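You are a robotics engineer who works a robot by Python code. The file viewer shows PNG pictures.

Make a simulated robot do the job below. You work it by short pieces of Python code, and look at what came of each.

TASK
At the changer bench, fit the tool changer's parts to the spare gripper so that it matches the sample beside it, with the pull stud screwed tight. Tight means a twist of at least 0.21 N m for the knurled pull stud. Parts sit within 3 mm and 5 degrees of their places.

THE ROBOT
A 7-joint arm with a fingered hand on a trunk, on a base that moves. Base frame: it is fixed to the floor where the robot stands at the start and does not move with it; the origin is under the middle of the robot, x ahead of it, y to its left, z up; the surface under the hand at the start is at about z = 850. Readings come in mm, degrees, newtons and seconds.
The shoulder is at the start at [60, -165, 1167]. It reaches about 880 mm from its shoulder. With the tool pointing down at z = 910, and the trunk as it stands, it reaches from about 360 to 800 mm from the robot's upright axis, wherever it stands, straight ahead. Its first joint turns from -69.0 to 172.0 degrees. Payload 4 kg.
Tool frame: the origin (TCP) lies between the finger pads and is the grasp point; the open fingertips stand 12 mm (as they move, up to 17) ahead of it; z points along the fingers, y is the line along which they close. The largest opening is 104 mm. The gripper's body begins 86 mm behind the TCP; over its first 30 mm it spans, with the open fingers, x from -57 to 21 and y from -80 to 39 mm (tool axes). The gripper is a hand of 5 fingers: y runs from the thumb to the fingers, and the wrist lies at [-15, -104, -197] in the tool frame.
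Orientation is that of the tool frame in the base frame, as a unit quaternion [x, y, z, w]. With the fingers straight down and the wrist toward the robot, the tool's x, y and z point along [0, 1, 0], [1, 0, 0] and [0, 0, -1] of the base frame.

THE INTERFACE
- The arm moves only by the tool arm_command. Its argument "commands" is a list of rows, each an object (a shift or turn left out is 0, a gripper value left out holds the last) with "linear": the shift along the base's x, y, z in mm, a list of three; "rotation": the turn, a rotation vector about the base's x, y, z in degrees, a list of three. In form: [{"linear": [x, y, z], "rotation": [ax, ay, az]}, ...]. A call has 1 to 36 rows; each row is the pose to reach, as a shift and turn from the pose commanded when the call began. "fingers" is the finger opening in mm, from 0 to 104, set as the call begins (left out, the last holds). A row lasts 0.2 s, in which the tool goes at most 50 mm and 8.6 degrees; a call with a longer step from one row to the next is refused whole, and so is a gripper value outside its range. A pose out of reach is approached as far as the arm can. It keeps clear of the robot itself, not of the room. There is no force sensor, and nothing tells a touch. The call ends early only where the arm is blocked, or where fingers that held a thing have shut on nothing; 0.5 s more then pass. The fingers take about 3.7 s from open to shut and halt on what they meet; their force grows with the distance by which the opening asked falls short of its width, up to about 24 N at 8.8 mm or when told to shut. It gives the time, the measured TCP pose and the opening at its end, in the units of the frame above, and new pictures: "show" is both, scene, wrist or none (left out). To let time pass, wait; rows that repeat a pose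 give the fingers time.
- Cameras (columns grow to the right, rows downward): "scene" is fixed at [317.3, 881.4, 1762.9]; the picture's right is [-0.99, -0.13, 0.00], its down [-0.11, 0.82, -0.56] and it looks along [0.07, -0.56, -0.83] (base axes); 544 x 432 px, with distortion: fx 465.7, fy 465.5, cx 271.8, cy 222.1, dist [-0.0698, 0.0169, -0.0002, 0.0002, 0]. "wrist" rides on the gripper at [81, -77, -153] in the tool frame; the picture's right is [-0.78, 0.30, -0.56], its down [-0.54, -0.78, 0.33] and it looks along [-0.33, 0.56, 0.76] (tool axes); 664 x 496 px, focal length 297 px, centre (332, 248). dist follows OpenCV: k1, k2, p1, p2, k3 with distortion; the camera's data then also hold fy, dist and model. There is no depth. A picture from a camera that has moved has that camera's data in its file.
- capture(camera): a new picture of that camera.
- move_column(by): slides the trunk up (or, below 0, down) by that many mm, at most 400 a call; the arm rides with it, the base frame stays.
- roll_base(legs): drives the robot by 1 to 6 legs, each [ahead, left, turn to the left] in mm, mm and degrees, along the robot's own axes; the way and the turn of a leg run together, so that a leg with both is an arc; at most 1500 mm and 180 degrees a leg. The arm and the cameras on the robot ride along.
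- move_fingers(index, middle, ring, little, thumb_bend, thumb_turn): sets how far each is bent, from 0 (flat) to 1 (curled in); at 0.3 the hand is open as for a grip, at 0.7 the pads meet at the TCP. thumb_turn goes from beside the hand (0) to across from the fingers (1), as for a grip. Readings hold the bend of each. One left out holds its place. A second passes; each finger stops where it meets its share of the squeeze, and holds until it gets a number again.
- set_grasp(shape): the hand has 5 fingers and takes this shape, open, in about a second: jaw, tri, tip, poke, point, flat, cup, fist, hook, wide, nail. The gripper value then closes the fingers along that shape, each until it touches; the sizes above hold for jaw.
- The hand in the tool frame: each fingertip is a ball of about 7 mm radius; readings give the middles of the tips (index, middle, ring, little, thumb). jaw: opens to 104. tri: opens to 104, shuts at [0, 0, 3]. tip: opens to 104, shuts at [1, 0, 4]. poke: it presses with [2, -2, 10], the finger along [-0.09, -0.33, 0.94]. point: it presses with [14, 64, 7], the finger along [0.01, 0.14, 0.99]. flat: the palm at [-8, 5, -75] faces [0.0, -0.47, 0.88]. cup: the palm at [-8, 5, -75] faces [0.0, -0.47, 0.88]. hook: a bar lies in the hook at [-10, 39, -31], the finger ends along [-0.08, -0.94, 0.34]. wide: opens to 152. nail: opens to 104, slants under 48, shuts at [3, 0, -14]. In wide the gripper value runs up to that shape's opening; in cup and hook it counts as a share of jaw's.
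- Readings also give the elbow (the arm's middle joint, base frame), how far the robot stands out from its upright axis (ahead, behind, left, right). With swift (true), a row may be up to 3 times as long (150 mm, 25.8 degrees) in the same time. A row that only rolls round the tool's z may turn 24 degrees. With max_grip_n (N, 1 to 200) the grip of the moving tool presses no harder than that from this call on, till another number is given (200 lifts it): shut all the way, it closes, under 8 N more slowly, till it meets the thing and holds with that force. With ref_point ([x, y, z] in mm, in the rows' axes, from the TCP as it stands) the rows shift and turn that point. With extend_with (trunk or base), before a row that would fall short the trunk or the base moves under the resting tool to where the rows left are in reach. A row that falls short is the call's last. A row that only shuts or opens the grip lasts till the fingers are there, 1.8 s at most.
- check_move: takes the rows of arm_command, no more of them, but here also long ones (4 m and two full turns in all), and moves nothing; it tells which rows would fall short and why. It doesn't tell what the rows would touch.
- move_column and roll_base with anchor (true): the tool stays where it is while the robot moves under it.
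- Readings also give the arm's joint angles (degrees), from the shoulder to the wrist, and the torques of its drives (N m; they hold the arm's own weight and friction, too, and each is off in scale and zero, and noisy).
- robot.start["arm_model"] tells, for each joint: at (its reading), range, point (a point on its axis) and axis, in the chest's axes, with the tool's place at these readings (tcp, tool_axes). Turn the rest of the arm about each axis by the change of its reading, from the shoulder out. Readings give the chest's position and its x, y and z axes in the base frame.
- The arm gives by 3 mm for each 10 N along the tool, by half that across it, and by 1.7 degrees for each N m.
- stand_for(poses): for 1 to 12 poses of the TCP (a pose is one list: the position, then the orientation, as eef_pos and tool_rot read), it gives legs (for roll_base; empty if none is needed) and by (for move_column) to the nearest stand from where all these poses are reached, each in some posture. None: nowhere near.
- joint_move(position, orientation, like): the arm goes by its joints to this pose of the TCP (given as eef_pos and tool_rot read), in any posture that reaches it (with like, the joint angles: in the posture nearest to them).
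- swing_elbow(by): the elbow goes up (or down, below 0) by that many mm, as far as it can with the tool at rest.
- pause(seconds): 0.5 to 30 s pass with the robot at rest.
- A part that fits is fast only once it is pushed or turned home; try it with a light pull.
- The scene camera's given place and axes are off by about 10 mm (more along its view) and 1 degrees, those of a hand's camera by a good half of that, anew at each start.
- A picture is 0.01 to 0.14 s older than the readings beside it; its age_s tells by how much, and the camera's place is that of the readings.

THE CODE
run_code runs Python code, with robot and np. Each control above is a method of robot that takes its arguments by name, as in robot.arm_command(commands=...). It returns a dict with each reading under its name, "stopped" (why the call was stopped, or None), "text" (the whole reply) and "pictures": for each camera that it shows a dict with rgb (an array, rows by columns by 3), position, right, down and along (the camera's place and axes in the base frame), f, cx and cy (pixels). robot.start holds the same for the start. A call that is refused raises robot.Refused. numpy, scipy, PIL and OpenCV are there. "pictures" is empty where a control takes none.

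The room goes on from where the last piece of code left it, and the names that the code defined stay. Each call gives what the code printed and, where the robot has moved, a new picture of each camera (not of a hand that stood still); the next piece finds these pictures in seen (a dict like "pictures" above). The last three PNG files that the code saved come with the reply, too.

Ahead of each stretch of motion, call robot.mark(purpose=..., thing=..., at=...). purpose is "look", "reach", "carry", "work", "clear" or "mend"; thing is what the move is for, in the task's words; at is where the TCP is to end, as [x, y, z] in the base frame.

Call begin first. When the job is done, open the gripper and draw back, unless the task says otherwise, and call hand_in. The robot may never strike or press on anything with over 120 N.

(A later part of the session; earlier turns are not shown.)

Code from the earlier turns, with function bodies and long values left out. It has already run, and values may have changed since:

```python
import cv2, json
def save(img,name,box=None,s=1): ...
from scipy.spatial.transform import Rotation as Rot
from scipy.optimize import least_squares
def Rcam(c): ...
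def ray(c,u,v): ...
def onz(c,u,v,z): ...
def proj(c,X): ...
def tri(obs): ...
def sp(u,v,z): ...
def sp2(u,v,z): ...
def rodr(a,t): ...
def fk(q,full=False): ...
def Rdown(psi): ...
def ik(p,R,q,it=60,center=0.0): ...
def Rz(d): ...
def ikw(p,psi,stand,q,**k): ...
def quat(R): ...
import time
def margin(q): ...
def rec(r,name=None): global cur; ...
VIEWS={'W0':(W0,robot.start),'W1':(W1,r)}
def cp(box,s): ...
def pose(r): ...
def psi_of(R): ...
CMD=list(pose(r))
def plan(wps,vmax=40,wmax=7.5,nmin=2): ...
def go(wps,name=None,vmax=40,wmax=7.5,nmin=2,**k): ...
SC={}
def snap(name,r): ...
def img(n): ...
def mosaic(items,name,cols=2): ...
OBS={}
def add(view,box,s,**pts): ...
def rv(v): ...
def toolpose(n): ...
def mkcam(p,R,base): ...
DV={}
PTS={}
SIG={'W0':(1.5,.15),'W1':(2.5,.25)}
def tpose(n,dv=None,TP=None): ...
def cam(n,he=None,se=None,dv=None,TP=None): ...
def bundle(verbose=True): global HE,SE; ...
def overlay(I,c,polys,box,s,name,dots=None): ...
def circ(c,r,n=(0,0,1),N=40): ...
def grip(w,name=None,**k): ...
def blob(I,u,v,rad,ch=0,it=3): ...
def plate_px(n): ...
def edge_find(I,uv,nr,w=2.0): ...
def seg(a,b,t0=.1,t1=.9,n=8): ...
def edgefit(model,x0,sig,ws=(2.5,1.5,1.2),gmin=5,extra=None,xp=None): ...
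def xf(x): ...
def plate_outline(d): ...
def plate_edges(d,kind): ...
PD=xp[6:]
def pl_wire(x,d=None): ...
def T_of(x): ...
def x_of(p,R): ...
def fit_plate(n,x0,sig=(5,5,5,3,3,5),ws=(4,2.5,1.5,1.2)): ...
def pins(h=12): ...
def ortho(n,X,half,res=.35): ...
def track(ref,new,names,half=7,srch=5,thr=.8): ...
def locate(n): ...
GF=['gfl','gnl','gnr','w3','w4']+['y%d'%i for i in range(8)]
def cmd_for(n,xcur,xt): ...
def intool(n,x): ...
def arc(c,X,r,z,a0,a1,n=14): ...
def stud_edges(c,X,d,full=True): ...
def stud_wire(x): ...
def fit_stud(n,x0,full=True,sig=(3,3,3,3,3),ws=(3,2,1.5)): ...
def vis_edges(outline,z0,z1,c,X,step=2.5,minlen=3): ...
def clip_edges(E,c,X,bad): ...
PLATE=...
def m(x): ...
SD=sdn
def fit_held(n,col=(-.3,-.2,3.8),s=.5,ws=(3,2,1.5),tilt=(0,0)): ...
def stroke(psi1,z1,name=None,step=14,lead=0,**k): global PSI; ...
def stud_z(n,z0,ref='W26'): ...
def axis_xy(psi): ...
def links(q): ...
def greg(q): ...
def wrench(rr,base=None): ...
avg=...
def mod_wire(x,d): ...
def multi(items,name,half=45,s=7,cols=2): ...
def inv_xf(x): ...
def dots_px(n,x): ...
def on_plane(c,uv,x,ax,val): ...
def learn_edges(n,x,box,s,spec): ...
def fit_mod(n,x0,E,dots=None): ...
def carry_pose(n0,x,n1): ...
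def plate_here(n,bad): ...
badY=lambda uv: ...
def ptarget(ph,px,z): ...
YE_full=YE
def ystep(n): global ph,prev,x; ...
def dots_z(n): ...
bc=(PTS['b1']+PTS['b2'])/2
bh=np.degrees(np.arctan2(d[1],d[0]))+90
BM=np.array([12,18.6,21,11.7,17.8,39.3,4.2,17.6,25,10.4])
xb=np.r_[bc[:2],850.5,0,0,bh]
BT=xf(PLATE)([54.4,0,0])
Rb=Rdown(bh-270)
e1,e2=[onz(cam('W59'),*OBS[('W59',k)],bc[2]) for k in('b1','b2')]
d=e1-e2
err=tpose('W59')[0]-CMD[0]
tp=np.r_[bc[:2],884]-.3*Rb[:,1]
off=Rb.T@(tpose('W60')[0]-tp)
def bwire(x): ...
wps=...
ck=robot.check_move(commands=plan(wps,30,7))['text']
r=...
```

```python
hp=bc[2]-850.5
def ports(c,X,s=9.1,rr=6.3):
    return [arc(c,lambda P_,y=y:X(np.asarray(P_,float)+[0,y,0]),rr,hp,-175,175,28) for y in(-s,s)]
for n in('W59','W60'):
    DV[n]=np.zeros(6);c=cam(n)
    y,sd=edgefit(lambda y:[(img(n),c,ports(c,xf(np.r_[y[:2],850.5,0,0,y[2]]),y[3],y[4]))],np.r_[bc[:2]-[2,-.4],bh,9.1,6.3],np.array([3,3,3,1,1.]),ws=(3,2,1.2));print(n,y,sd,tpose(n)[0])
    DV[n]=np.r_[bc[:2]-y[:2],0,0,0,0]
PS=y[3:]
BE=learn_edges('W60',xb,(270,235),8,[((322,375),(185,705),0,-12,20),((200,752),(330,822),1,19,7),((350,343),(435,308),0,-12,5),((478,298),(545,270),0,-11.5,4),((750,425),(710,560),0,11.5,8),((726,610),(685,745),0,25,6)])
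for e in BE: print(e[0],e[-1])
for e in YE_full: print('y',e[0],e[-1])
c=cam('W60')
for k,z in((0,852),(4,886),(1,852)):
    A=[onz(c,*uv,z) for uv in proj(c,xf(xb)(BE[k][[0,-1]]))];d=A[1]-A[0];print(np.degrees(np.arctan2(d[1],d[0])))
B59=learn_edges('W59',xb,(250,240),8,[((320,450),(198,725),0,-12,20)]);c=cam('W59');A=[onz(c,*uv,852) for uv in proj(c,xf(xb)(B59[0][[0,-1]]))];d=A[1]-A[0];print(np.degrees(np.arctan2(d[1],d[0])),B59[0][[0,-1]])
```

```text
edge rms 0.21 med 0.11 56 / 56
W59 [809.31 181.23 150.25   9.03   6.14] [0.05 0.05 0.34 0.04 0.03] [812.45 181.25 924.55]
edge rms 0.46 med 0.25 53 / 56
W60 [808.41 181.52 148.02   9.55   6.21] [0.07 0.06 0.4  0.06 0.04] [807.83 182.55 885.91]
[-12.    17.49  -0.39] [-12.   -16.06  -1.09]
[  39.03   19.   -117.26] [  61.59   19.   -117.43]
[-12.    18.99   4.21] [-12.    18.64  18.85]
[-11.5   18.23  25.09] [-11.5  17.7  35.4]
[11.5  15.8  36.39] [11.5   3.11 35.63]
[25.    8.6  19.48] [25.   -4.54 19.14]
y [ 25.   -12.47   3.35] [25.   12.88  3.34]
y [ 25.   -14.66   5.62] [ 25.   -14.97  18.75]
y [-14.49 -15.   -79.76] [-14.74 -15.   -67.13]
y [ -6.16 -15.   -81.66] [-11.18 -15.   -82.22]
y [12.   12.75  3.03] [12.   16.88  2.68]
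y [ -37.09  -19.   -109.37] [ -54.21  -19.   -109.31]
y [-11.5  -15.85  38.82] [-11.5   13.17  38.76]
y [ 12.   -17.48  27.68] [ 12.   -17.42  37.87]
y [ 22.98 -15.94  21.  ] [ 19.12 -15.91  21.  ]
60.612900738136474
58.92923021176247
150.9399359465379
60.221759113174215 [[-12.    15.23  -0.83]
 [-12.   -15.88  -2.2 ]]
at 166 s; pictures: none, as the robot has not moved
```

```python
xb[5]=150.5;DV['W60']=np.r_[3.25,-.7,0,0,0,0];PS=(9.05,6.15)
BE=learn_edges('W60',xb,(270,235),8,[((322,375),(185,705),0,-12,20),((200,752),(330,822),1,-18.6,8),((350,343),(435,308),0,-12,5),((478,298),(545,270),0,-11.5,4),((750,425),(710,560),0,11.5,8),((726,610),(685,745),0,25,6)])
for e in BE: print(e[0],e[-1])
PE=[circ([0,y,hp],PS[1],N=24)[:-1] for y in(-PS[0],PS[0])]
def intool(n,x):
    p,R=tpose(n);pp,RR=T_of(x);print(n,'tool',p,'part in tool',R.T@(pp-p),'at tips',R.T@(xf(x)([0,0,31])-p),np.degrees(Rot.from_matrix(R.T@RR@np.diag([-1,1,-1])).as_rotvec()))
SIG.update({'W%d'%i:(1.5,.12) for i in range(63,90)})
track('W12','W63',['gfl','gnl','gnr','w4'],half=5.5,thr=.7);locate('W63')
x=xb;prev='W60'
for n in('W60','W61','W62','W63'): x=fit_mod(n,carry_pose(prev,x,n),BE+PE);prev=n
o=plate_outline(PD);t_=np.c_[o,np.full(20,PD[2])];b_=np.c_[o,np.zeros(20)]
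EP=[seg(b_[8],b_[9],.35,.9,10),seg(b_[9],b_[10],.03,.97,24),seg(b_[10],t_[10],.15,.85,6),seg(t_[10],t_[11],.1,.4,3)]
def plate_near(n,E=None):
    c=cam(n);E=E or EP;y,sd=edgefit(lambda y:[(img(n),c,[xf(y)(e) for e in E])],PLATE,np.array([1,1,.02,.02,.02,.1]));print(n,'plate here',inv_xf(PLATE)(y[:3]),y[5]-PLATE[5]);return y
for n in('W16','W18','W51','W58','W63'): ph=plate_near(n,EP[:1]+[seg(b_[9],b_[10],.03,.35,14)])
ph=plate_near('W63')
print('module in plate frame',inv_xf(PLATE)(x[:3]),inv_xf(ph)(x[:3]),x[3:]-ph[3:],tpose('W63')[0]-CMD[0])
overlay(img('W63'),cam('W63'),pl_wire(ph)+[(xf(x)(e),(255,255,0)) for e in BE+PE],(250,255,410,410),7,'w1.png')
```

```text
[-12.    17.93  -1.81] [-12.   -16.18  -1.64]
[ -8.27 -18.6   -3.35] [  5.7  -18.6   -3.16]
[-12.    19.46   2.79] [-12.    19.1   17.55]
[-11.5   18.69  23.86] [-11.5   18.15  34.26]
[11.5  16.27 35.55] [11.5   3.4  34.99]
[25.    9.05 18.77] [25.   -4.24 18.63]
W63 dv [-0.02 -2.32 -0.31  0.2  -0.06  0.03] n 4 rms 0.24 [('w4', array([0.2, 0.6]))]
edge rms 0.28 med 0.11 92 / 99
W60 mod [811.21 180.8  850.51   0.14   0.18 149.96] [0.18 0.1  0.25 0.16 0.17 0.22]
W60 tool [811.08 181.85 885.91] part in tool [ 0.54  0.76 35.4 ] at tips [0.73 0.86 4.4 ] [ 0.19 -0.35  0.9 ]
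edge rms 0.26 med 0.12 93 / 99
W61 mod [807.32 181.05 851.42   0.8    0.48 151.55] [0.18 0.09 0.27 0.15 0.16 0.23]
W61 tool [808.34 181.52 886.26] part in tool [-0.69  0.86 34.84] at tips [-0.23  1.15  3.85] [ 0.54 -0.86 -0.7 ]
edge rms 0.19 med 0.1 99 / 99
W62 mod [808.49 180.78 861.74   1.51   0.59 150.85] [0.15 0.08 0.24 0.13 0.13 0.19]
W62 tool [809.3  180.47 896.56] part in tool [-0.91  0.1  34.83] at tips [-0.18  0.69  3.84] [ 1.09 -1.34 -0.03]
edge rms 0.27 med 0.11 99 / 99
W63 mod [369.36 630.85 968.45  -0.64   0.21 -71.27] [0.2  0.08 0.31 0.13 0.15 0.19]
W63 tool [ 368.61  631.1  1003.68] part in tool [-0.57  0.44 35.22] at tips [-0.19  0.83  4.23] [ 0.73 -0.7  -0.29]
edge rms 0.09 med 0.09 24 / 24
W16 plate here [-0.62  0.02 -0.  ] 0.018267624065728683
edge rms 0.09 med 0.0 24 / 24
W18 plate here [-0.26  0.08 -0.  ] 0.02247629697500031
edge rms 0.23 med 0.1 24 / 24
W51 plate here [ 0.96 -0.17  0.  ] 0.004156247838395188
edge rms 0.09 med 0.02 23 / 24
W58 plate here [1.46 0.1  0.  ] 0.02015853871341733
edge rms 0.08 med 0.0 24 / 24
W63 plate here [-1.42  0.16 -0.  ] -0.009993430419967808
edge rms 0.12 med 0.1 43 / 43
W63 plate here [-1.36  0.08 -0.  ] 0.06216325590339977
module in plate frame [53.31 -0.88 32.09] [54.68 -1.02 32.09] [  -0.63    0.2  -179.79] [ 1.93 -0.99  1.68]
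at 166 s; pictures: w1.png
```

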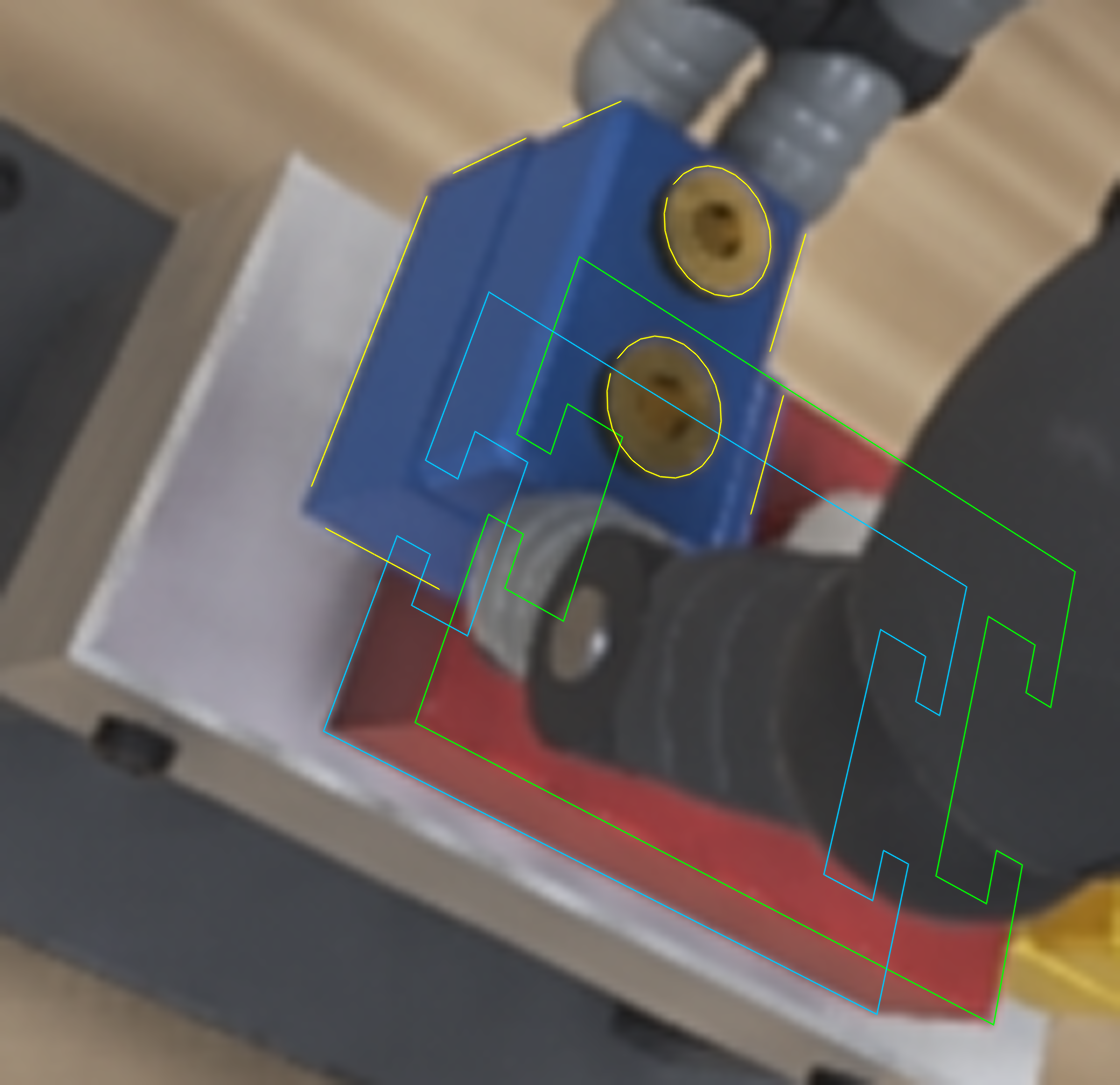

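```python
from matplotlib.path import Path as MPath
```

```text
Traceback (most recent call last):
  File "code66", line 2, in <module>
    from matplotlib.path import Path as MPath
ModuleNotFoundError: No module named 'matplotlib'
at 166 s; pictures: none, as the robot has not moved
```

```python
HM=np.zeros((496,664),np.uint8)
cv2.fillPoly(HM,[np.array([(326,262),(340,232),(370,205),(440,180),(664,300),(664,496),(470,496),(470,365),(400,396),(365,392),(325,378),(309,355),(311,320),(318,285)],np.int32)],1)
def redimg(n):
    I=img(n).astype(float);g=I[...,0]-I[...,1];return np.repeat(g[...,None],3,2)
def sil(c,y,segs):
    # y: x,y,z0,z1,heading,L,W,ch
    X=xf(np.r_[y[0],y[1],0,0,0,y[4]]);cl=inv_xf(np.r_[y[0],y[1],0,0,0,y[4]])(c['position']);out=[]
    for ax,sg,t in segs:
        h=y[5+ax];prof=np.array([(h-y[8],y[2]),(h,y[2]+y[8]),(h,y[3]-y[7]),(h-y[7],y[3])])
        k=np.argmax((prof[:,0]-sg*cl[ax])/(cl[2]-prof[:,1]));Q=np.zeros((len(t),3));Q[:,ax]=sg*prof[k,0];Q[:,1-ax]=t;Q[:,2]=prof[k,1];out.append(X(Q))
    return out
y0=np.r_[PLATE[:2],937,957.7,108.45,42,28,.8,.8]
def pick(n,y):
    c=cam(n);I=img(n).astype(float);red=(I[...,0]>1.45*I[...,1])&(I[...,2]>.75*I[...,1]);segs=[]
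    allsegs=[(1,s,np.arange(-39,39.1,3)) for s in(1,-1)]+[(0,s,q*np.arange(12 if s<0 else 7,26,2.)) for s in(1,-1) for q in(1,-1)]
    ctr=proj(c,[y[0],y[1],947])[0]
    for sgm,L in zip(allsegs,sil(c,y,allsegs)):
        uv=proj(c,L);tg=uv[-1]-uv[0];tg/=np.linalg.norm(tg);nr=np.array([tg[1],-tg[0]]);nr*=np.sign(nr@(uv.mean(0)-ctr))
        a=(uv-3.5*nr).astype(int);b=(uv+3.5*nr).astype(int)
        ok=(np.minimum(a,b).min(1)>3)&(np.maximum(a,b)[:,1]<492);a[~ok]=0;b[~ok]=0
        ok&=red[a[:,1],a[:,0]]&~red[b[:,1],b[:,0]]&((HM[b[:,1],b[:,0]]==0)|(n=='W63')&(I[b[:,1],b[:,0],1]>135))&(I[b[:,1],b[:,0],2]>.5*I[b[:,1],b[:,0],1])&(I[b[:,1],b[:,0],0]>.8*I[b[:,1],b[:,0],2])
        if ok.sum()>=3: segs.append((sgm[0],sgm[1],sgm[2][ok]))
    return segs
VS=['W16','W18','W19','W20','W24','W26','W28','W30','W32','W34','W36','W41','W44','W45','W51','W54','W58','W63']
track('W12','W16',GF);locate('W16')
SG={n:pick(n,y0) for n in VS};print({n:sum(len(s[2]) for s in SG[n]) for n in VS});VS=[n for n in VS if SG[n]]
RI={n:redimg(n) for n in VS};TPs={n:toolpose(n) for n in VS}
FO={n:[(PTS[k],uv) for (v,k),uv in OBS.items() if v==n and k in PTS and k[0]!='q' and k[0]!='w' and k!='stop'] for n in VS}
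def cams_(y): return [cam(n,dv=y[9+6*i:15+6*i],TP=TPs[n]) for i,n in enumerate(VS)]
def m(y): return [(RI[n],c,sil(c,y,SG[n])) for n,c in zip(VS,cams_(y))]
def ex(y): return np.concatenate([(proj(c,np.array([a for a,b in FO[n]]))-np.array([b for a,b in FO[n]])).ravel()/.15 for n,c in zip(VS,cams_(y)) if FO[n]])
sig=np.r_[2,2,3,3,1,.5,.5,.5,.5,np.concatenate([np.repeat(SIG.get(n,(.4,.08)),3) for n in VS])]
t0=time.time();yy,sd=edgefit(m,np.r_[y0,np.concatenate([DV.get(n,np.zeros(6)) for n in VS])],sig,ws=(2.5,1.5),extra=ex,xp=np.r_[y0,np.zeros(6*len(VS))]);print(time.time()-t0)
print(yy[:9],sd[:9])
for i,n in enumerate(VS): print(n,yy[9+6*i:15+6*i],DV.get(n))
```

```text
W16 dv [ 0.06 -0.99 -0.2   0.05 -0.1   0.03] n 12 rms 0.12 []
{'W16': 35, 'W18': 74, 'W19': 14, 'W20': 0, 'W24': 54, 'W26': 49, 'W28': 29, 'W30': 39, 'W32': 34, 'W34': 34, 'W36': 33, 'W41': 45, 'W44': 40, 'W45': 48, 'W51': 73, 'W54': 65, 'W58': 80, 'W63': 41}
edge rms 0.15 med 0.1 767 / 787
4.731120347976685
[385.27 579.74 937.16 957.6  108.47  41.87  28.05   0.8    0.8 ] [0.1  0.06 0.53 0.54 0.03 0.06 0.06 0.49 0.49]
W16 [ 0.31 -0.96  0.13  0.06  0.07  0.03] [ 0.06 -0.99 -0.2   0.05 -0.1   0.03]
W18 [-0.5   0.59 -0.09  0.03 -0.04 -0.02] [-0.37  0.61 -0.44  0.02 -0.01  0.05]
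W19 [-0.43 -0.28 -0.01 -0.03 -0.01  0.03] [-0.38 -0.17 -0.25 -0.06 -0.02 -0.  ]
W24 [-0.05 -0.14 -0.12  0.11 -0.   -0.15] [ 0.01  0.19 -0.19  0.02  0.01 -0.1 ]
W26 [ 0.09  0.2   0.07  0.11  0.05 -0.1 ] [-0.01  0.39  0.02  0.05  0.   -0.1 ]
W28 [-1.74  0.19  0.12  0.01  0.01 -0.05] None
W30 [-1.15  0.35 -0.06  0.01  0.02 -0.01] None
W32 [ 0.32  1.36  0.1   0.   -0.01 -0.01] None
W34 [ 0.05  0.59  0.12 -0.   -0.   -0.05] None
W36 [ 0.    1.14  0.08  0.   -0.   -0.03] None
W41 [-0.25  0.62 -0.76 -0.12  0.02  0.02] [-0.34  0.54 -0.97 -0.09 -0.02 -0.01]
W44 [-0.41 -1.35 -0.64 -0.02  0.01  0.04] None
W45 [ 0.41  0.13 -0.07  0.09 -0.02 -0.  ] [ 0.39  0.2  -0.08  0.06 -0.02 -0.01]
W51 [ 0.12  0.18 -0.35  0.01  0.03  0.06] [ 0.1   0.53 -0.32 -0.12  0.06 -0.02]
W54 [ 0.2  -0.5   0.15 -0.    0.01  0.04] [ 0.17 -0.36  0.37 -0.07  0.02 -0.  ]
W58 [-0.17 -0.17  0.12  0.02  0.01 -0.12] None
W63 [-0.04 -1.43 -0.31 -0.06 -0.07 -0.02] [-0.02 -2.32 -0.31  0.2  -0.06  0.03]
at 166 s; pictures: none, as the robot has not moved
```

```python
PY=yy[:9].copy()
for i,n in enumerate(VS): DV[n]=yy[9+6*i:15+6*i]
PL2=np.r_[PY[:3],0,0,PY[4]]
def locate2(n,ref='W63'):
    DV[n]=DV[ref].copy();DV[n][3:]=0
    track(ref,n,['gfl','gnl','gnr'],half=5.5,thr=.7)
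    F=[(PTS[k],uv) for (v,k),uv in OBS.items() if v==n];TP=toolpose(n);R_=redimg(n)
    exx=lambda d:(proj(cam(n,dv=d,TP=TP),np.array([a for a,b in F]))-np.array([b for a,b in F])).ravel()/.15
    DV[n]=least_squares(lambda d:np.r_[exx(d),d[:2]/1.5,(d[2]+.3)/.5,d[3:]/.08],DV[n]).x
    sg=pick(n,PY)
    def m(d):
        c=cam(n,dv=d,TP=TP);return [(R_,c,sil(c,PY,sg))]
    DV[n],sd=edgefit(m,DV[n],np.array([1.5,1.5,.5,.1,.1,.1]),ws=(2.5,1.5),extra=exx,xp=[0,0,-.3,0,0,0]);print(n,'dv',DV[n])
def btrue(n,x):
    y=x.copy();d=cam(n)['position']-x[:3];y[:3]+=d/d[2]*2.2;return y
def bstep(n,loc=True):
    global x,prev,xt
    if loc: avg(n,3);locate2(n)
    x=fit_mod(n,carry_pose(prev,x,n),BE+PE);prev=n;xt=btrue(n,x)
    print('module in plate frame',inv_xf(PL2)(xt[:3])-[0,0,2.5],'tenon',inv_xf(PL2)(xf(xt)([21.3,0,-2.5])),xt[3:]-PL2[3:]+[0,0,180],'err',tpose(n)[0]-CMD[0],'F',wrench(VIEWS[n][1])[0],VIEWS[n][1]['fingertips'])
bstep('W63',False)
r=go([cmd_for('W63',xt,ptarget(PL2,54.4,2.5+22.3))],'W64',vmax=4);bstep('W64')
```

```text
edge rms 0.27 med 0.11 99 / 99
W63 mod [369.37 631.58 968.42  -0.87   0.21 -71.33] [0.21 0.08 0.31 0.13 0.15 0.19]
W63 tool [ 368.58  631.99 1003.68] part in tool [-0.58  0.47 35.27] at tips [-0.22  0.86  4.27] [ 0.72 -0.68 -0.28]
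module in plate frame [55.25 -0.39 30.96] tenon [33.92 -0.45 31.24] [-0.87  0.21  0.2 ] err [ 1.91 -0.1   1.68] F [ 0.62  0.87 -1.48 -0.05 -0.08 -0.05] [[8.7, 24.1, 3.7], [-9.3, 23.1, 4.2], [-24.3, -4.6, -66.2], [-37.3, -6.1, -69.9], [-0.3, -23.4, 2.6]]
{'stopped': None, 'time': 166.8, 'eef_pos': [367.3, 630.3, 994.6], 'tool_rot': [0.584, 0.811, 0.004, -0.002], 'opening': 33.0, 'joint angles': [115.6, 4.3, -104.1, 120.5, -102.2, 91.4, -48.0], 'robot x, y, heading': [101.5, 318.9, 35.3]}
  rows 4 err [ 0.84 -0.35  1.26] [-0.37  0.12  0.18]
edge rms 0.14 med 0.09 19 / 19
W64 dv [-0.33  0.34 -0.33  0.03 -0.08 -0.1 ]
edge rms 0.28 med 0.11 99 / 99
W64 mod [368.19 630.51 959.    -0.28   0.18 -71.32] [0.19 0.08 0.3  0.13 0.15 0.19]
W64 tool [367.55 630.48 994.01] part in tool [-0.49  0.42 35.01] at tips [-0.1   0.74  4.02] [ 0.58 -0.72 -0.28]
module in plate frame [54.58  1.07 21.53] tenon [33.27  1.01 21.61] [-0.28  0.18  0.21] err [ 1.09 -0.18  0.67] F [ 0.58  0.25 -0.04  0.   -0.    0.05] [[8.7, 24.1, 3.7], [-9.3, 23.1, 4.2], [-24.3, -4.6, -66.2], [-37.3, -6.1, -69.9], [-0.3, -23.4, 2.6]]
at 167 s; pictures: scene, wrist
```

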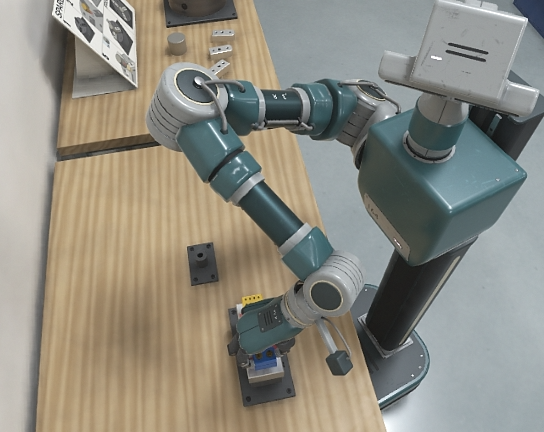

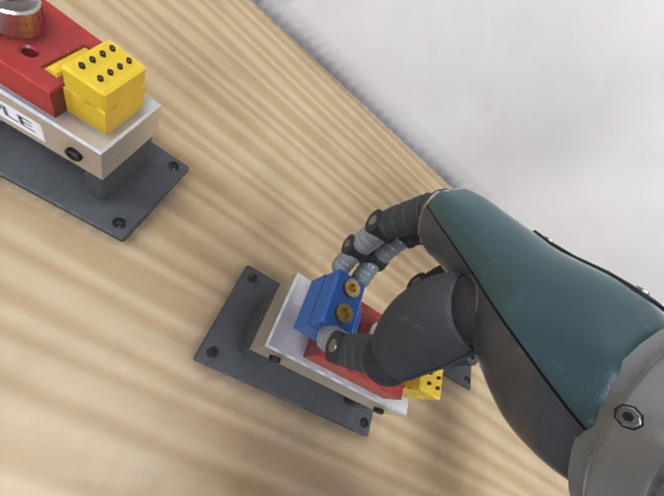

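```python
t1=(CMD[0]+Rz(PL2[5])@[-.2,-.85,-.6],CMD[1])
r=go([t1,(t1[0]+[0,0,-5],t1[1])],'W65',vmax=2);bstep('W65')
save(img('W65'),'w1.png',(250,255,410,410),7)
```

```text
{'stopped': None, 'time': 168.1, 'eef_pos': [367.7, 629.9, 986.8], 'tool_rot': [0.585, 0.811, 0.005, -0.002], 'opening': 33.0, 'joint angles': [115.0, 4.1, -104.8, 120.6, -103.0, 91.2, -47.5], 'robot x, y, heading': [101.5, 318.9, 35.3]}
  rows 5 err [ 0.38 -0.83 -0.94] [-0.27  0.06  0.09]
edge rms 0.18 med 0.11 15 / 15
W65 dv [-0.31 -0.48  0.41 -0.08 -0.01 -0.04]
edge rms 0.29 med 0.1 99 / 99
W65 mod [368.74 630.2  952.77  -0.49   0.12 -71.13] [0.19 0.08 0.3  0.12 0.16 0.2 ]
W65 tool [368.31 630.22 987.39] part in tool [-0.4   0.24 34.63] at tips [0.05 0.53 3.63] [ 0.54 -0.84 -0.51]
module in plate frame [54.12  0.65 15.31] tenon [32.81  0.51 15.46] [-0.49  0.12  0.4 ] err [ 0.98 -0.52 -0.34] F [ 0.1   0.65  0.17 -0.04 -0.04 -0.  ] [[8.7, 24.1, 3.7], [-9.3, 23.1, 4.2], [-24.3, -4.6, -66.2], [-37.3, -6.1, -69.9], [-0.3, -23.4, 2.6]]
at 168 s; pictures: scene, wrist, w1.png
```

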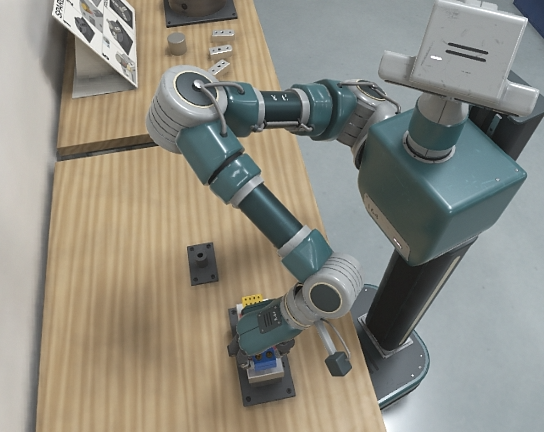

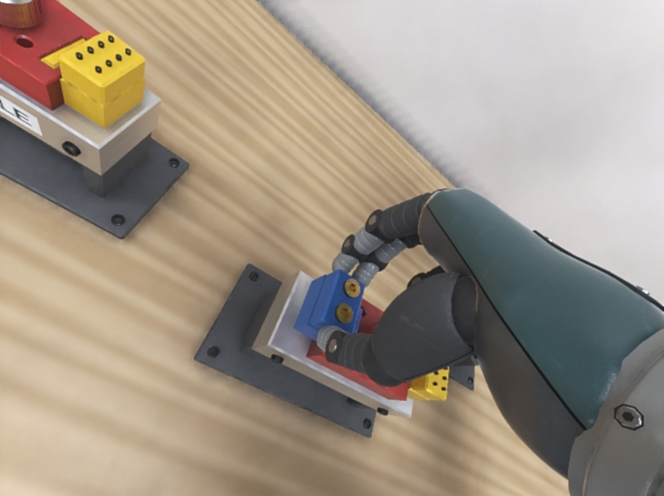

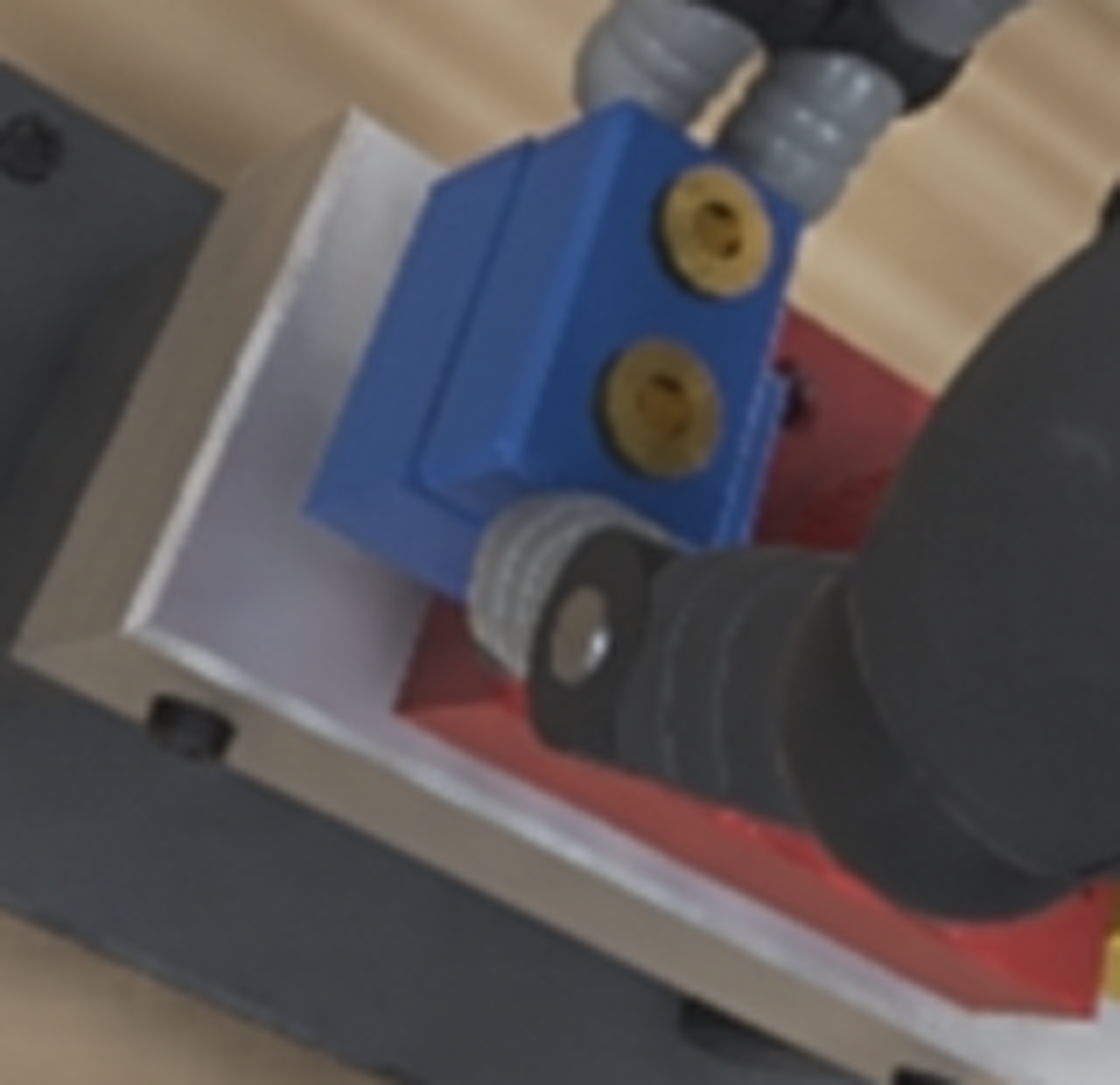

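```python
r=go([(CMD[0]+[0,0,-21],CMD[1])],'W66',vmax=4);bstep('W66')
save(img('W66'),'w1.png',(250,255,410,410),7)
```

```text
{'stopped': None, 'time': 170.0, 'eef_pos': [368.1, 630.0, 968.7], 'tool_rot': [0.585, 0.811, 0.005, -0.002], 'opening': 34.2, 'joint angles': [113.3, 3.3, -106.7, 120.6, -105.3, 90.4, -46.0], 'robot x, y, heading': [101.5, 318.9, 35.3]}
  rows 7 err [ 0.78 -0.73  1.96] [-0.27  0.06  0.09]
edge rms 0.05 med 0.01 6 / 6
W66 dv [-0.14  0.61  0.72  0.03 -0.06 -0.03]
edge rms 0.29 med 0.1 98 / 99
W66 mod [368.65 629.99 936.58  -0.37  -0.21 -71.62] [0.17 0.09 0.24 0.12 0.15 0.21]
W66 tool [367.97 630.47 970.57] part in tool [-1.01  0.29 33.98] at tips [-0.48  0.43  2.98] [ 0.26 -0.98  0.03]
module in plate frame [53.95  0.81 -0.88] tenon [32.63  0.84 -0.73] [-0.37 -0.21 -0.09] err [ 0.64 -0.27  3.83] F [ 1.24  0.84 -5.3  -0.01 -0.01 -0.01] [[8.3, 22.6, 4.3], [-8.0, 23.8, 2.0], [-24.3, -4.6, -66.2], [-37.3, -6.1, -69.9], [-0.3, -23.4, 2.6]]
at 170 s; pictures: scene, wrist, w1.png
```

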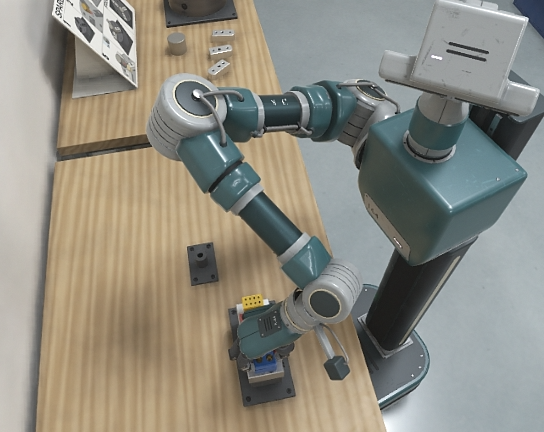

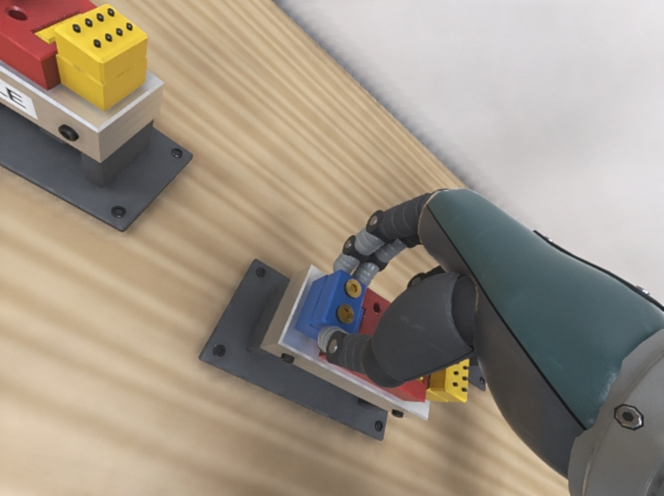

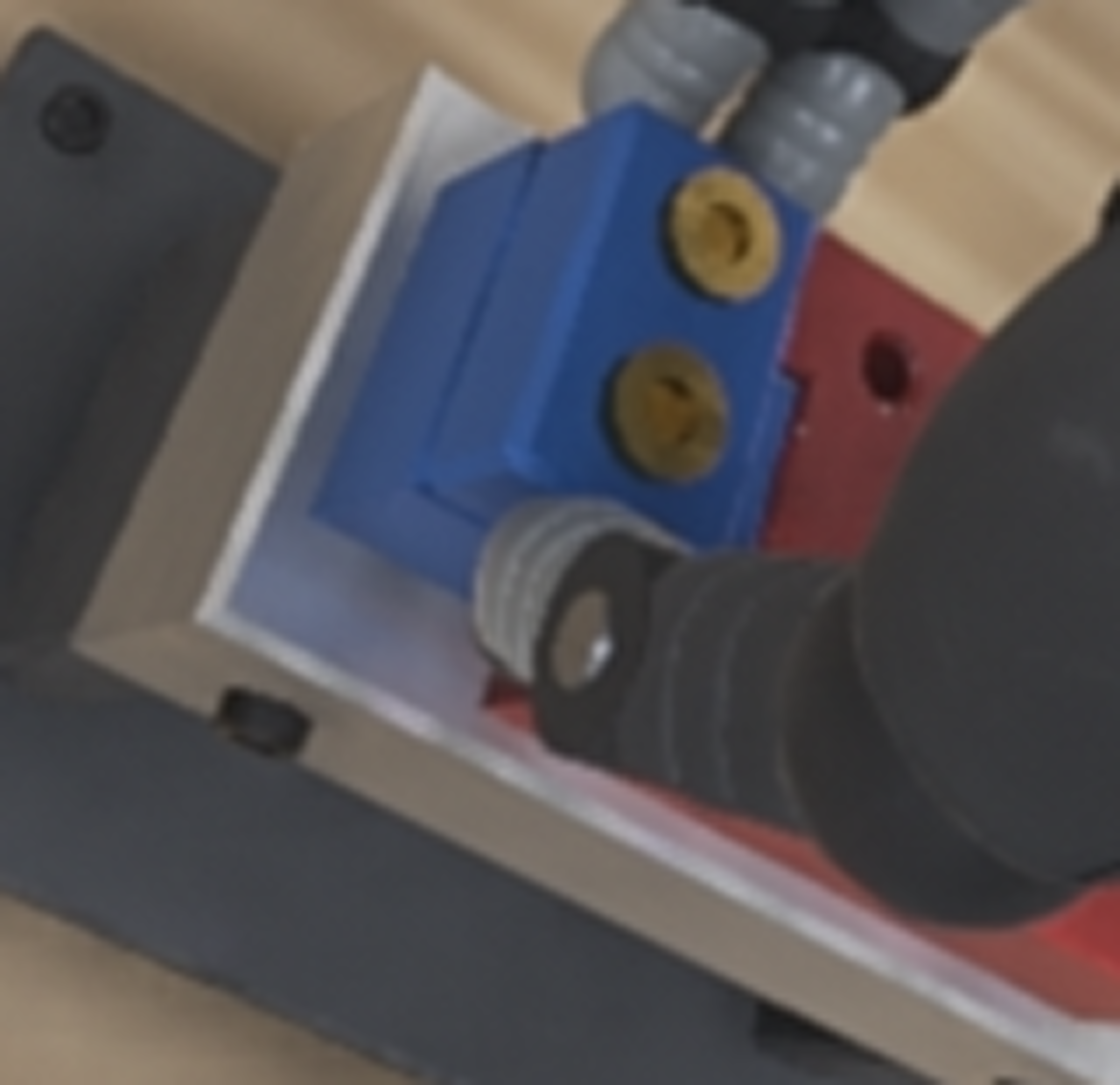

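```python
robot.mark(purpose='clear',thing='blue module',at=[385,590,1090])
r=go([(CMD[0]+[0,0,3],CMD[1])],nmin=3,fingers=52)
r=go([(CMD[0]+[0,0,40],CMD[1]),((385,590,1090),Rdown(45))],'W67',vmax=28);avg('W67',6)
save(img('W67'),'w1.png',(60,0,420,420),3.4)
save(SC['W67']['rgb'],'w2.png',s=2)
```

```text
{'stopped': None, 'time': 171.8, 'eef_pos': [368.6, 629.9, 968.6], 'tool_rot': [0.585, 0.811, 0.005, -0.002], 'opening': 51.9, 'joint angles': [113.4, 3.4, -106.7, 120.6, -105.3, 90.4, -46.0], 'robot x, y, heading': [101.5, 318.9, 35.3]}
  rows 3 err [ 1.28 -0.83 -1.14] [-0.27  0.06  0.09]
{'stopped': None, 'time': 173.8, 'eef_pos': [386.5, 588.9, 1089.6], 'tool_rot': [0.381, 0.925, 0.0, -0.001], 'opening': 52.0, 'joint angles': [122.0, 24.7, -93.3, 129.3, -98.1, 82.8, -83.0], 'robot x, y, heading': [101.5, 318.9, 35.3]}
  rows 8 err [ 1.5 -1.1 -0.4] [0.04 0.11 0.23]
at 174 s; pictures: scene, wrist, w1.png, w2.png
```

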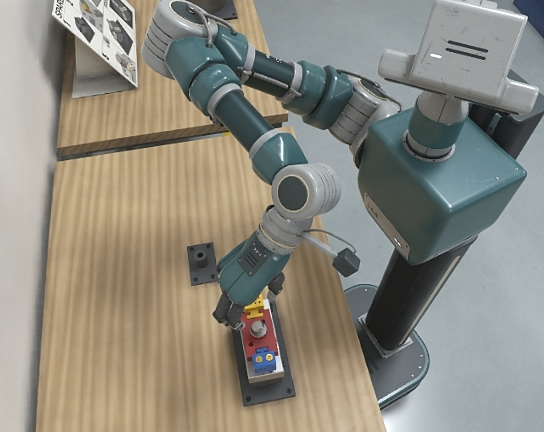

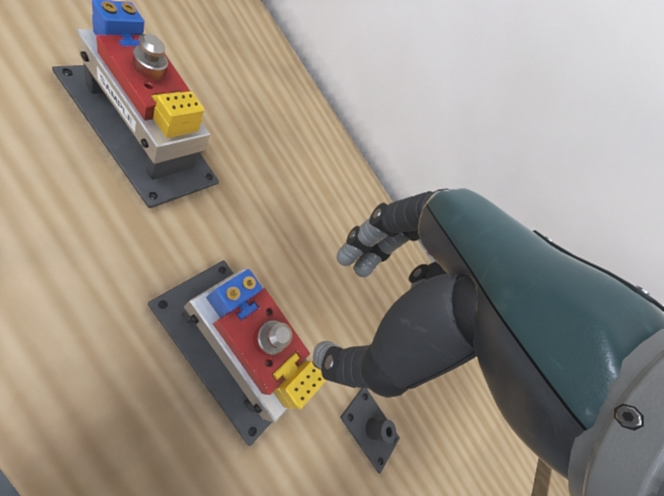

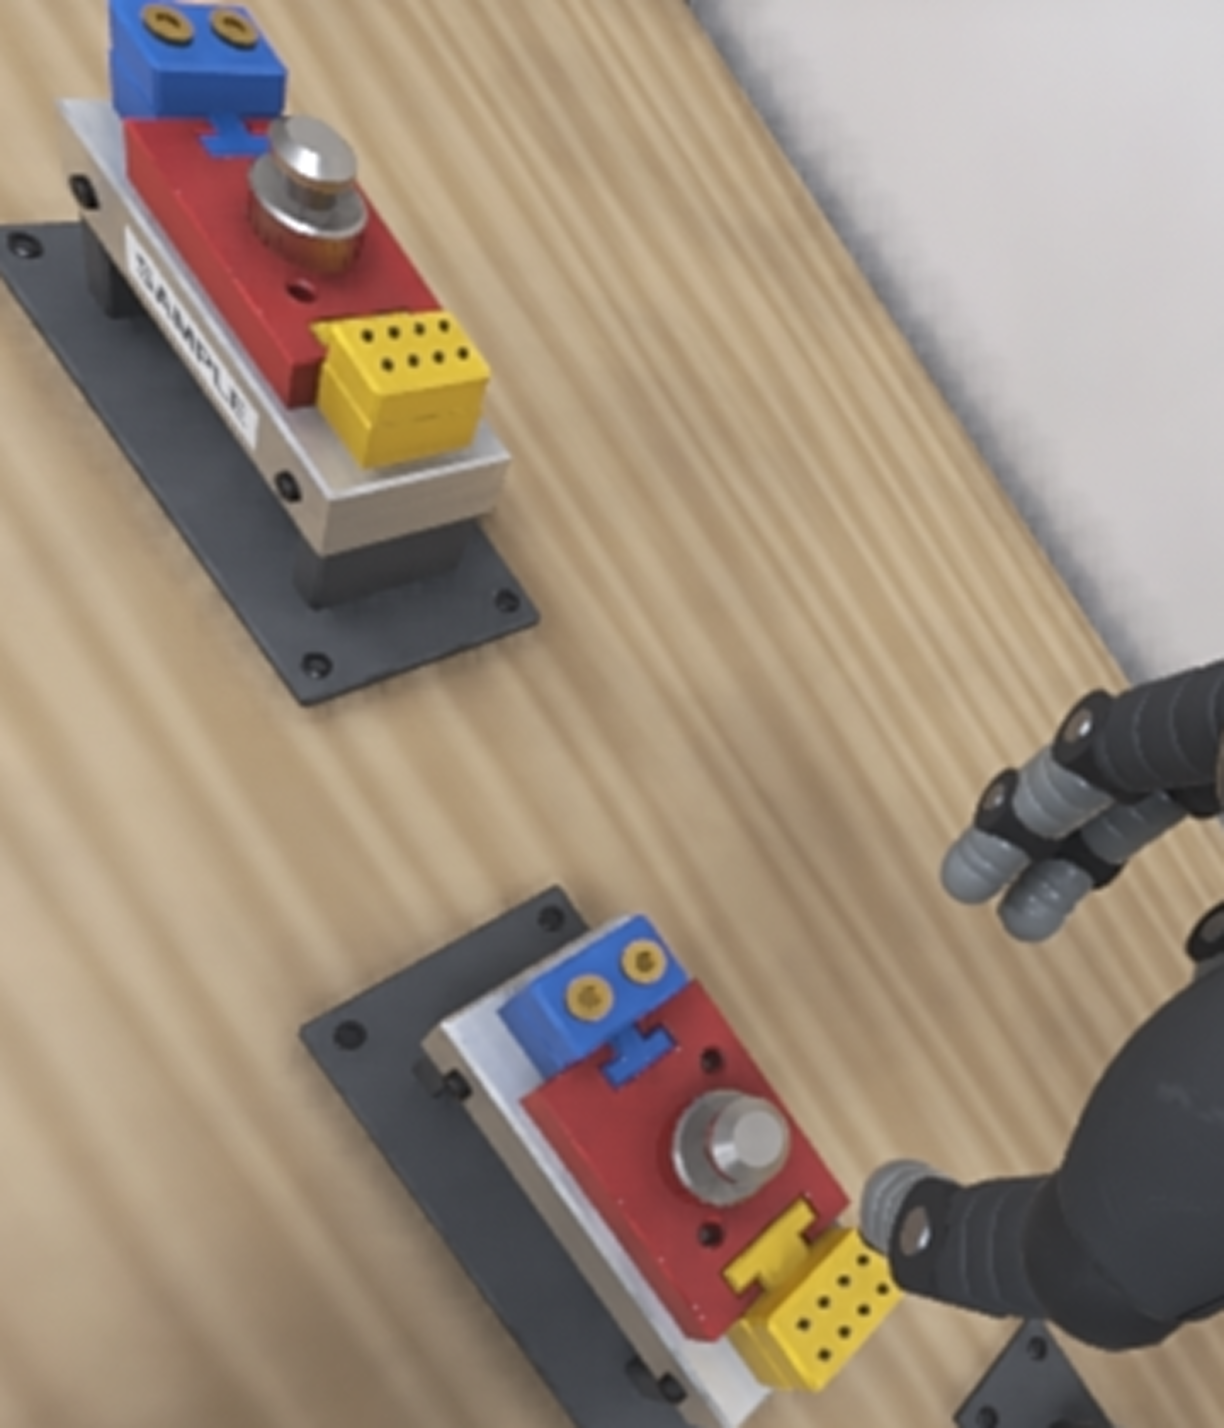

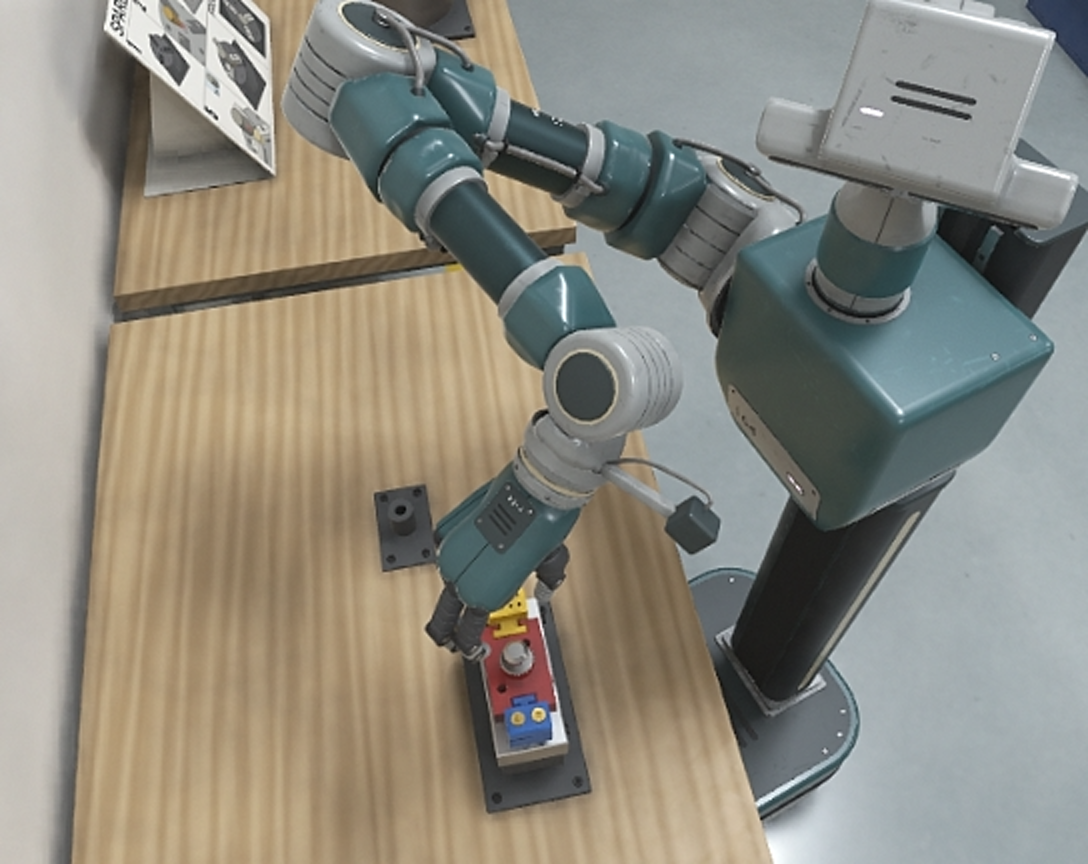

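```python
track('W41','W67',['gfl','gnl','gnr'],half=5.5,thr=.6);locate('W67')
def e(box,s,u,v): return (box[0]+u/s,box[1]+v/s)
c67,c1,c24=cam('W67'),cam('W1'),cam('W24')
print('sample port',tri([(c67,*e((60,0),3.4,167,22)),(c1,*e((180,90),8,526,163))]),tri([(c67,*e((60,0),3.4,235,27)),(c1,*e((180,90),8,591,136))]))
print('sample dot',tri([(c67,*e((60,0),3.4,387,365)),(c1,*e((180,90),8,906,633)),(c24,*e((230,0),8,549,540))]),tri([(c67,*e((60,0),3.4,444,326)),(c1,*e((180,90),8,945,544)),(c24,*e((230,0),8,689,533))]))
print('sample hole',tri([(c67,*e((60,0),3.4,302,290)),(c1,*e((180,90),8,734,522)),(c24,*e((230,0),8,427,402))]))
sp0=tri([(c67,*e((60,0),3.4,315,143)),(c1,*e((180,90),8,773,325)),(c24,*e((230,0),8,585,108))]);print(sp0)
def m(y): return [(img(n),cam(n),stud_edges(cam(n),xf(np.r_[y,0,0,0]),SD,False)) for n in('W67','W1','W24')]
print('sample stud',edgefit(m,sp0[0],np.ones(3)*4,ws=(2,1.5)))
def m(y): return [(img(n),cam(n),stud_edges(cam(n),xf(np.r_[y,0,0,0]),SD,False)) for n in('W67','W58','W51','W45')]
print('own stud',edgefit(m,[385.3,579.7,993],np.ones(3)*4,ws=(2,1.5)))
cS=cam('S')
for w,s in(((589,997),(517,718)),((644,961),(538,714))): print('own port',tri([(c67,*e((60,0),3.4,*w)),(cS,s[0]/2,s[1]/2)]))
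mosaic([('W67',(175,255),160,170,5),(SC['W67']['rgb'],(220,290),80,85,10)],'w1.png')
```

```text
W67 dv [-0.18  0.24  0.47 -0.02  0.    0.1 ] n 3 rms 0.02 []
sample port (array([319.41, 929.34, 978.22]), [array([ 0.2, -0.4]), array([-0.1,  0.3])]) (array([336.68, 934.85, 978.36]), [array([ 0.2, -0.5]), array([-0.1,  0.3])])
sample dot (array([353.28, 821.31, 976.51]), [array([0.5, 0.1]), array([ 0.1, -0.1]), array([-0.5, -0.2])]) (array([372.85, 838.26, 976.91]), [array([ 0.6, -0.2]), array([-0.1,  0.2]), array([-0.4, -0.2])])
sample hole (array([340.71, 859.88, 959.15]), [array([ 0.5, -0. ]), array([ 0.2, -0.1]), array([-0.7, -0. ])])
(array([346.18, 882.23, 991.34]), [array([ 0.7, -0.2]), array([0.1, 0. ]), array([-0.7, -0.1])])
edge rms 0.42 med 0.21 155 / 180
sample stud (array([345.47, 880.55, 994.75]), array([0.08, 0.15, 0.12]))
edge rms 0.37 med 0.28 224 / 240
own stud (array([384.78, 579.38, 993.74]), array([0.06, 0.03, 0.1 ]))
own port (array([373.62, 628.78, 950.07]), [array([6.4, 1.5]), array([2.7, 2.4])])
own port (array([ 361.59,  632.71, 1002.81]), [array([-5. , -1.7]), array([-1.8, -1.9])])
at 174 s; pictures: w1.png
```

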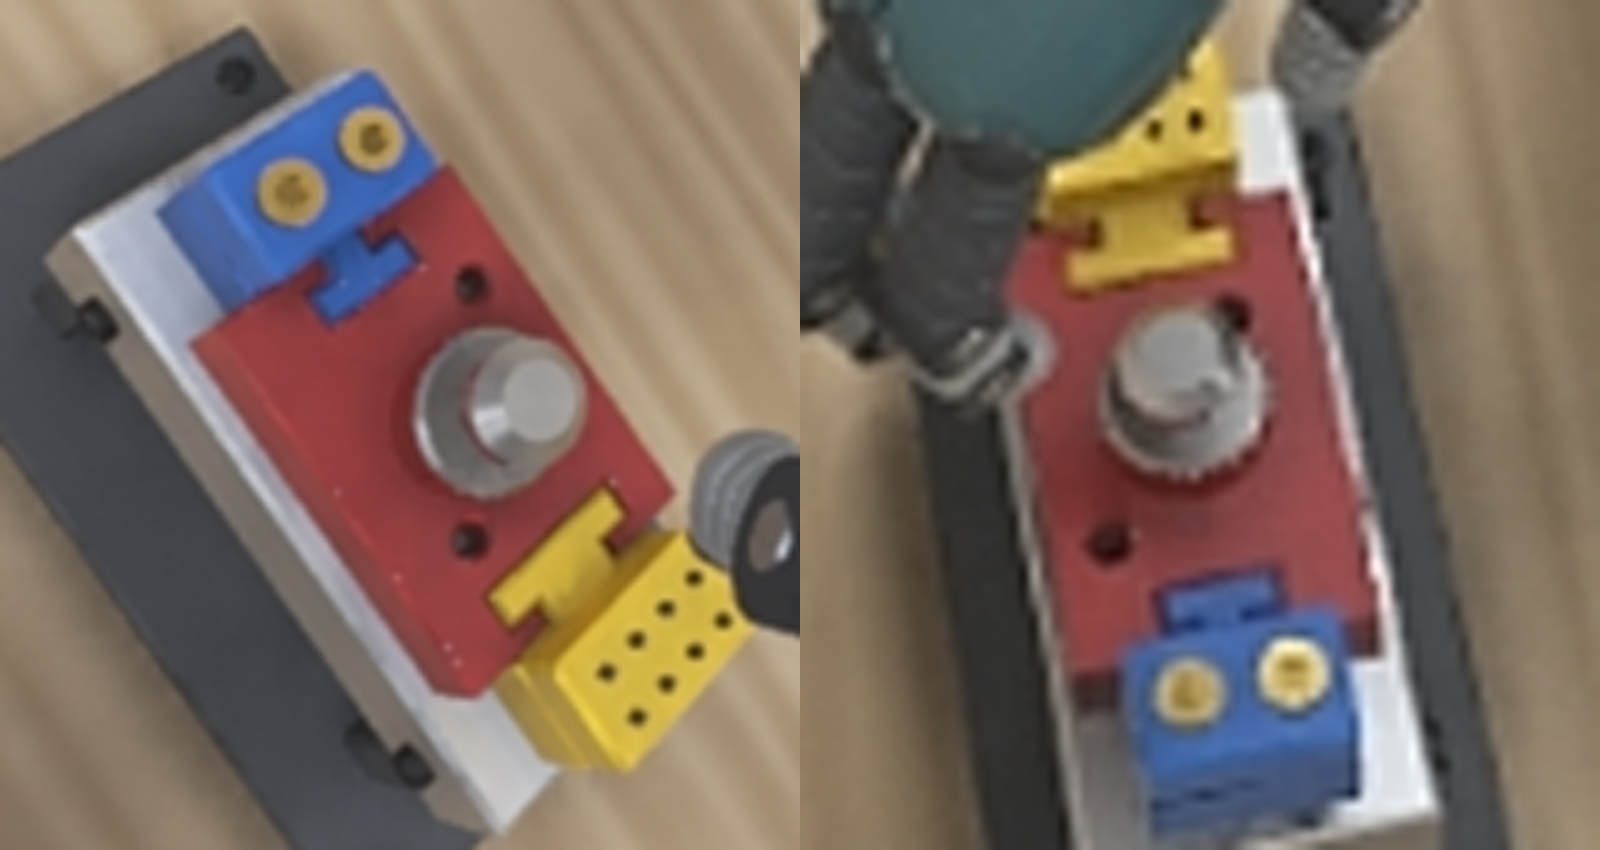

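Request:
hand_in()

```text
Handed in.
```

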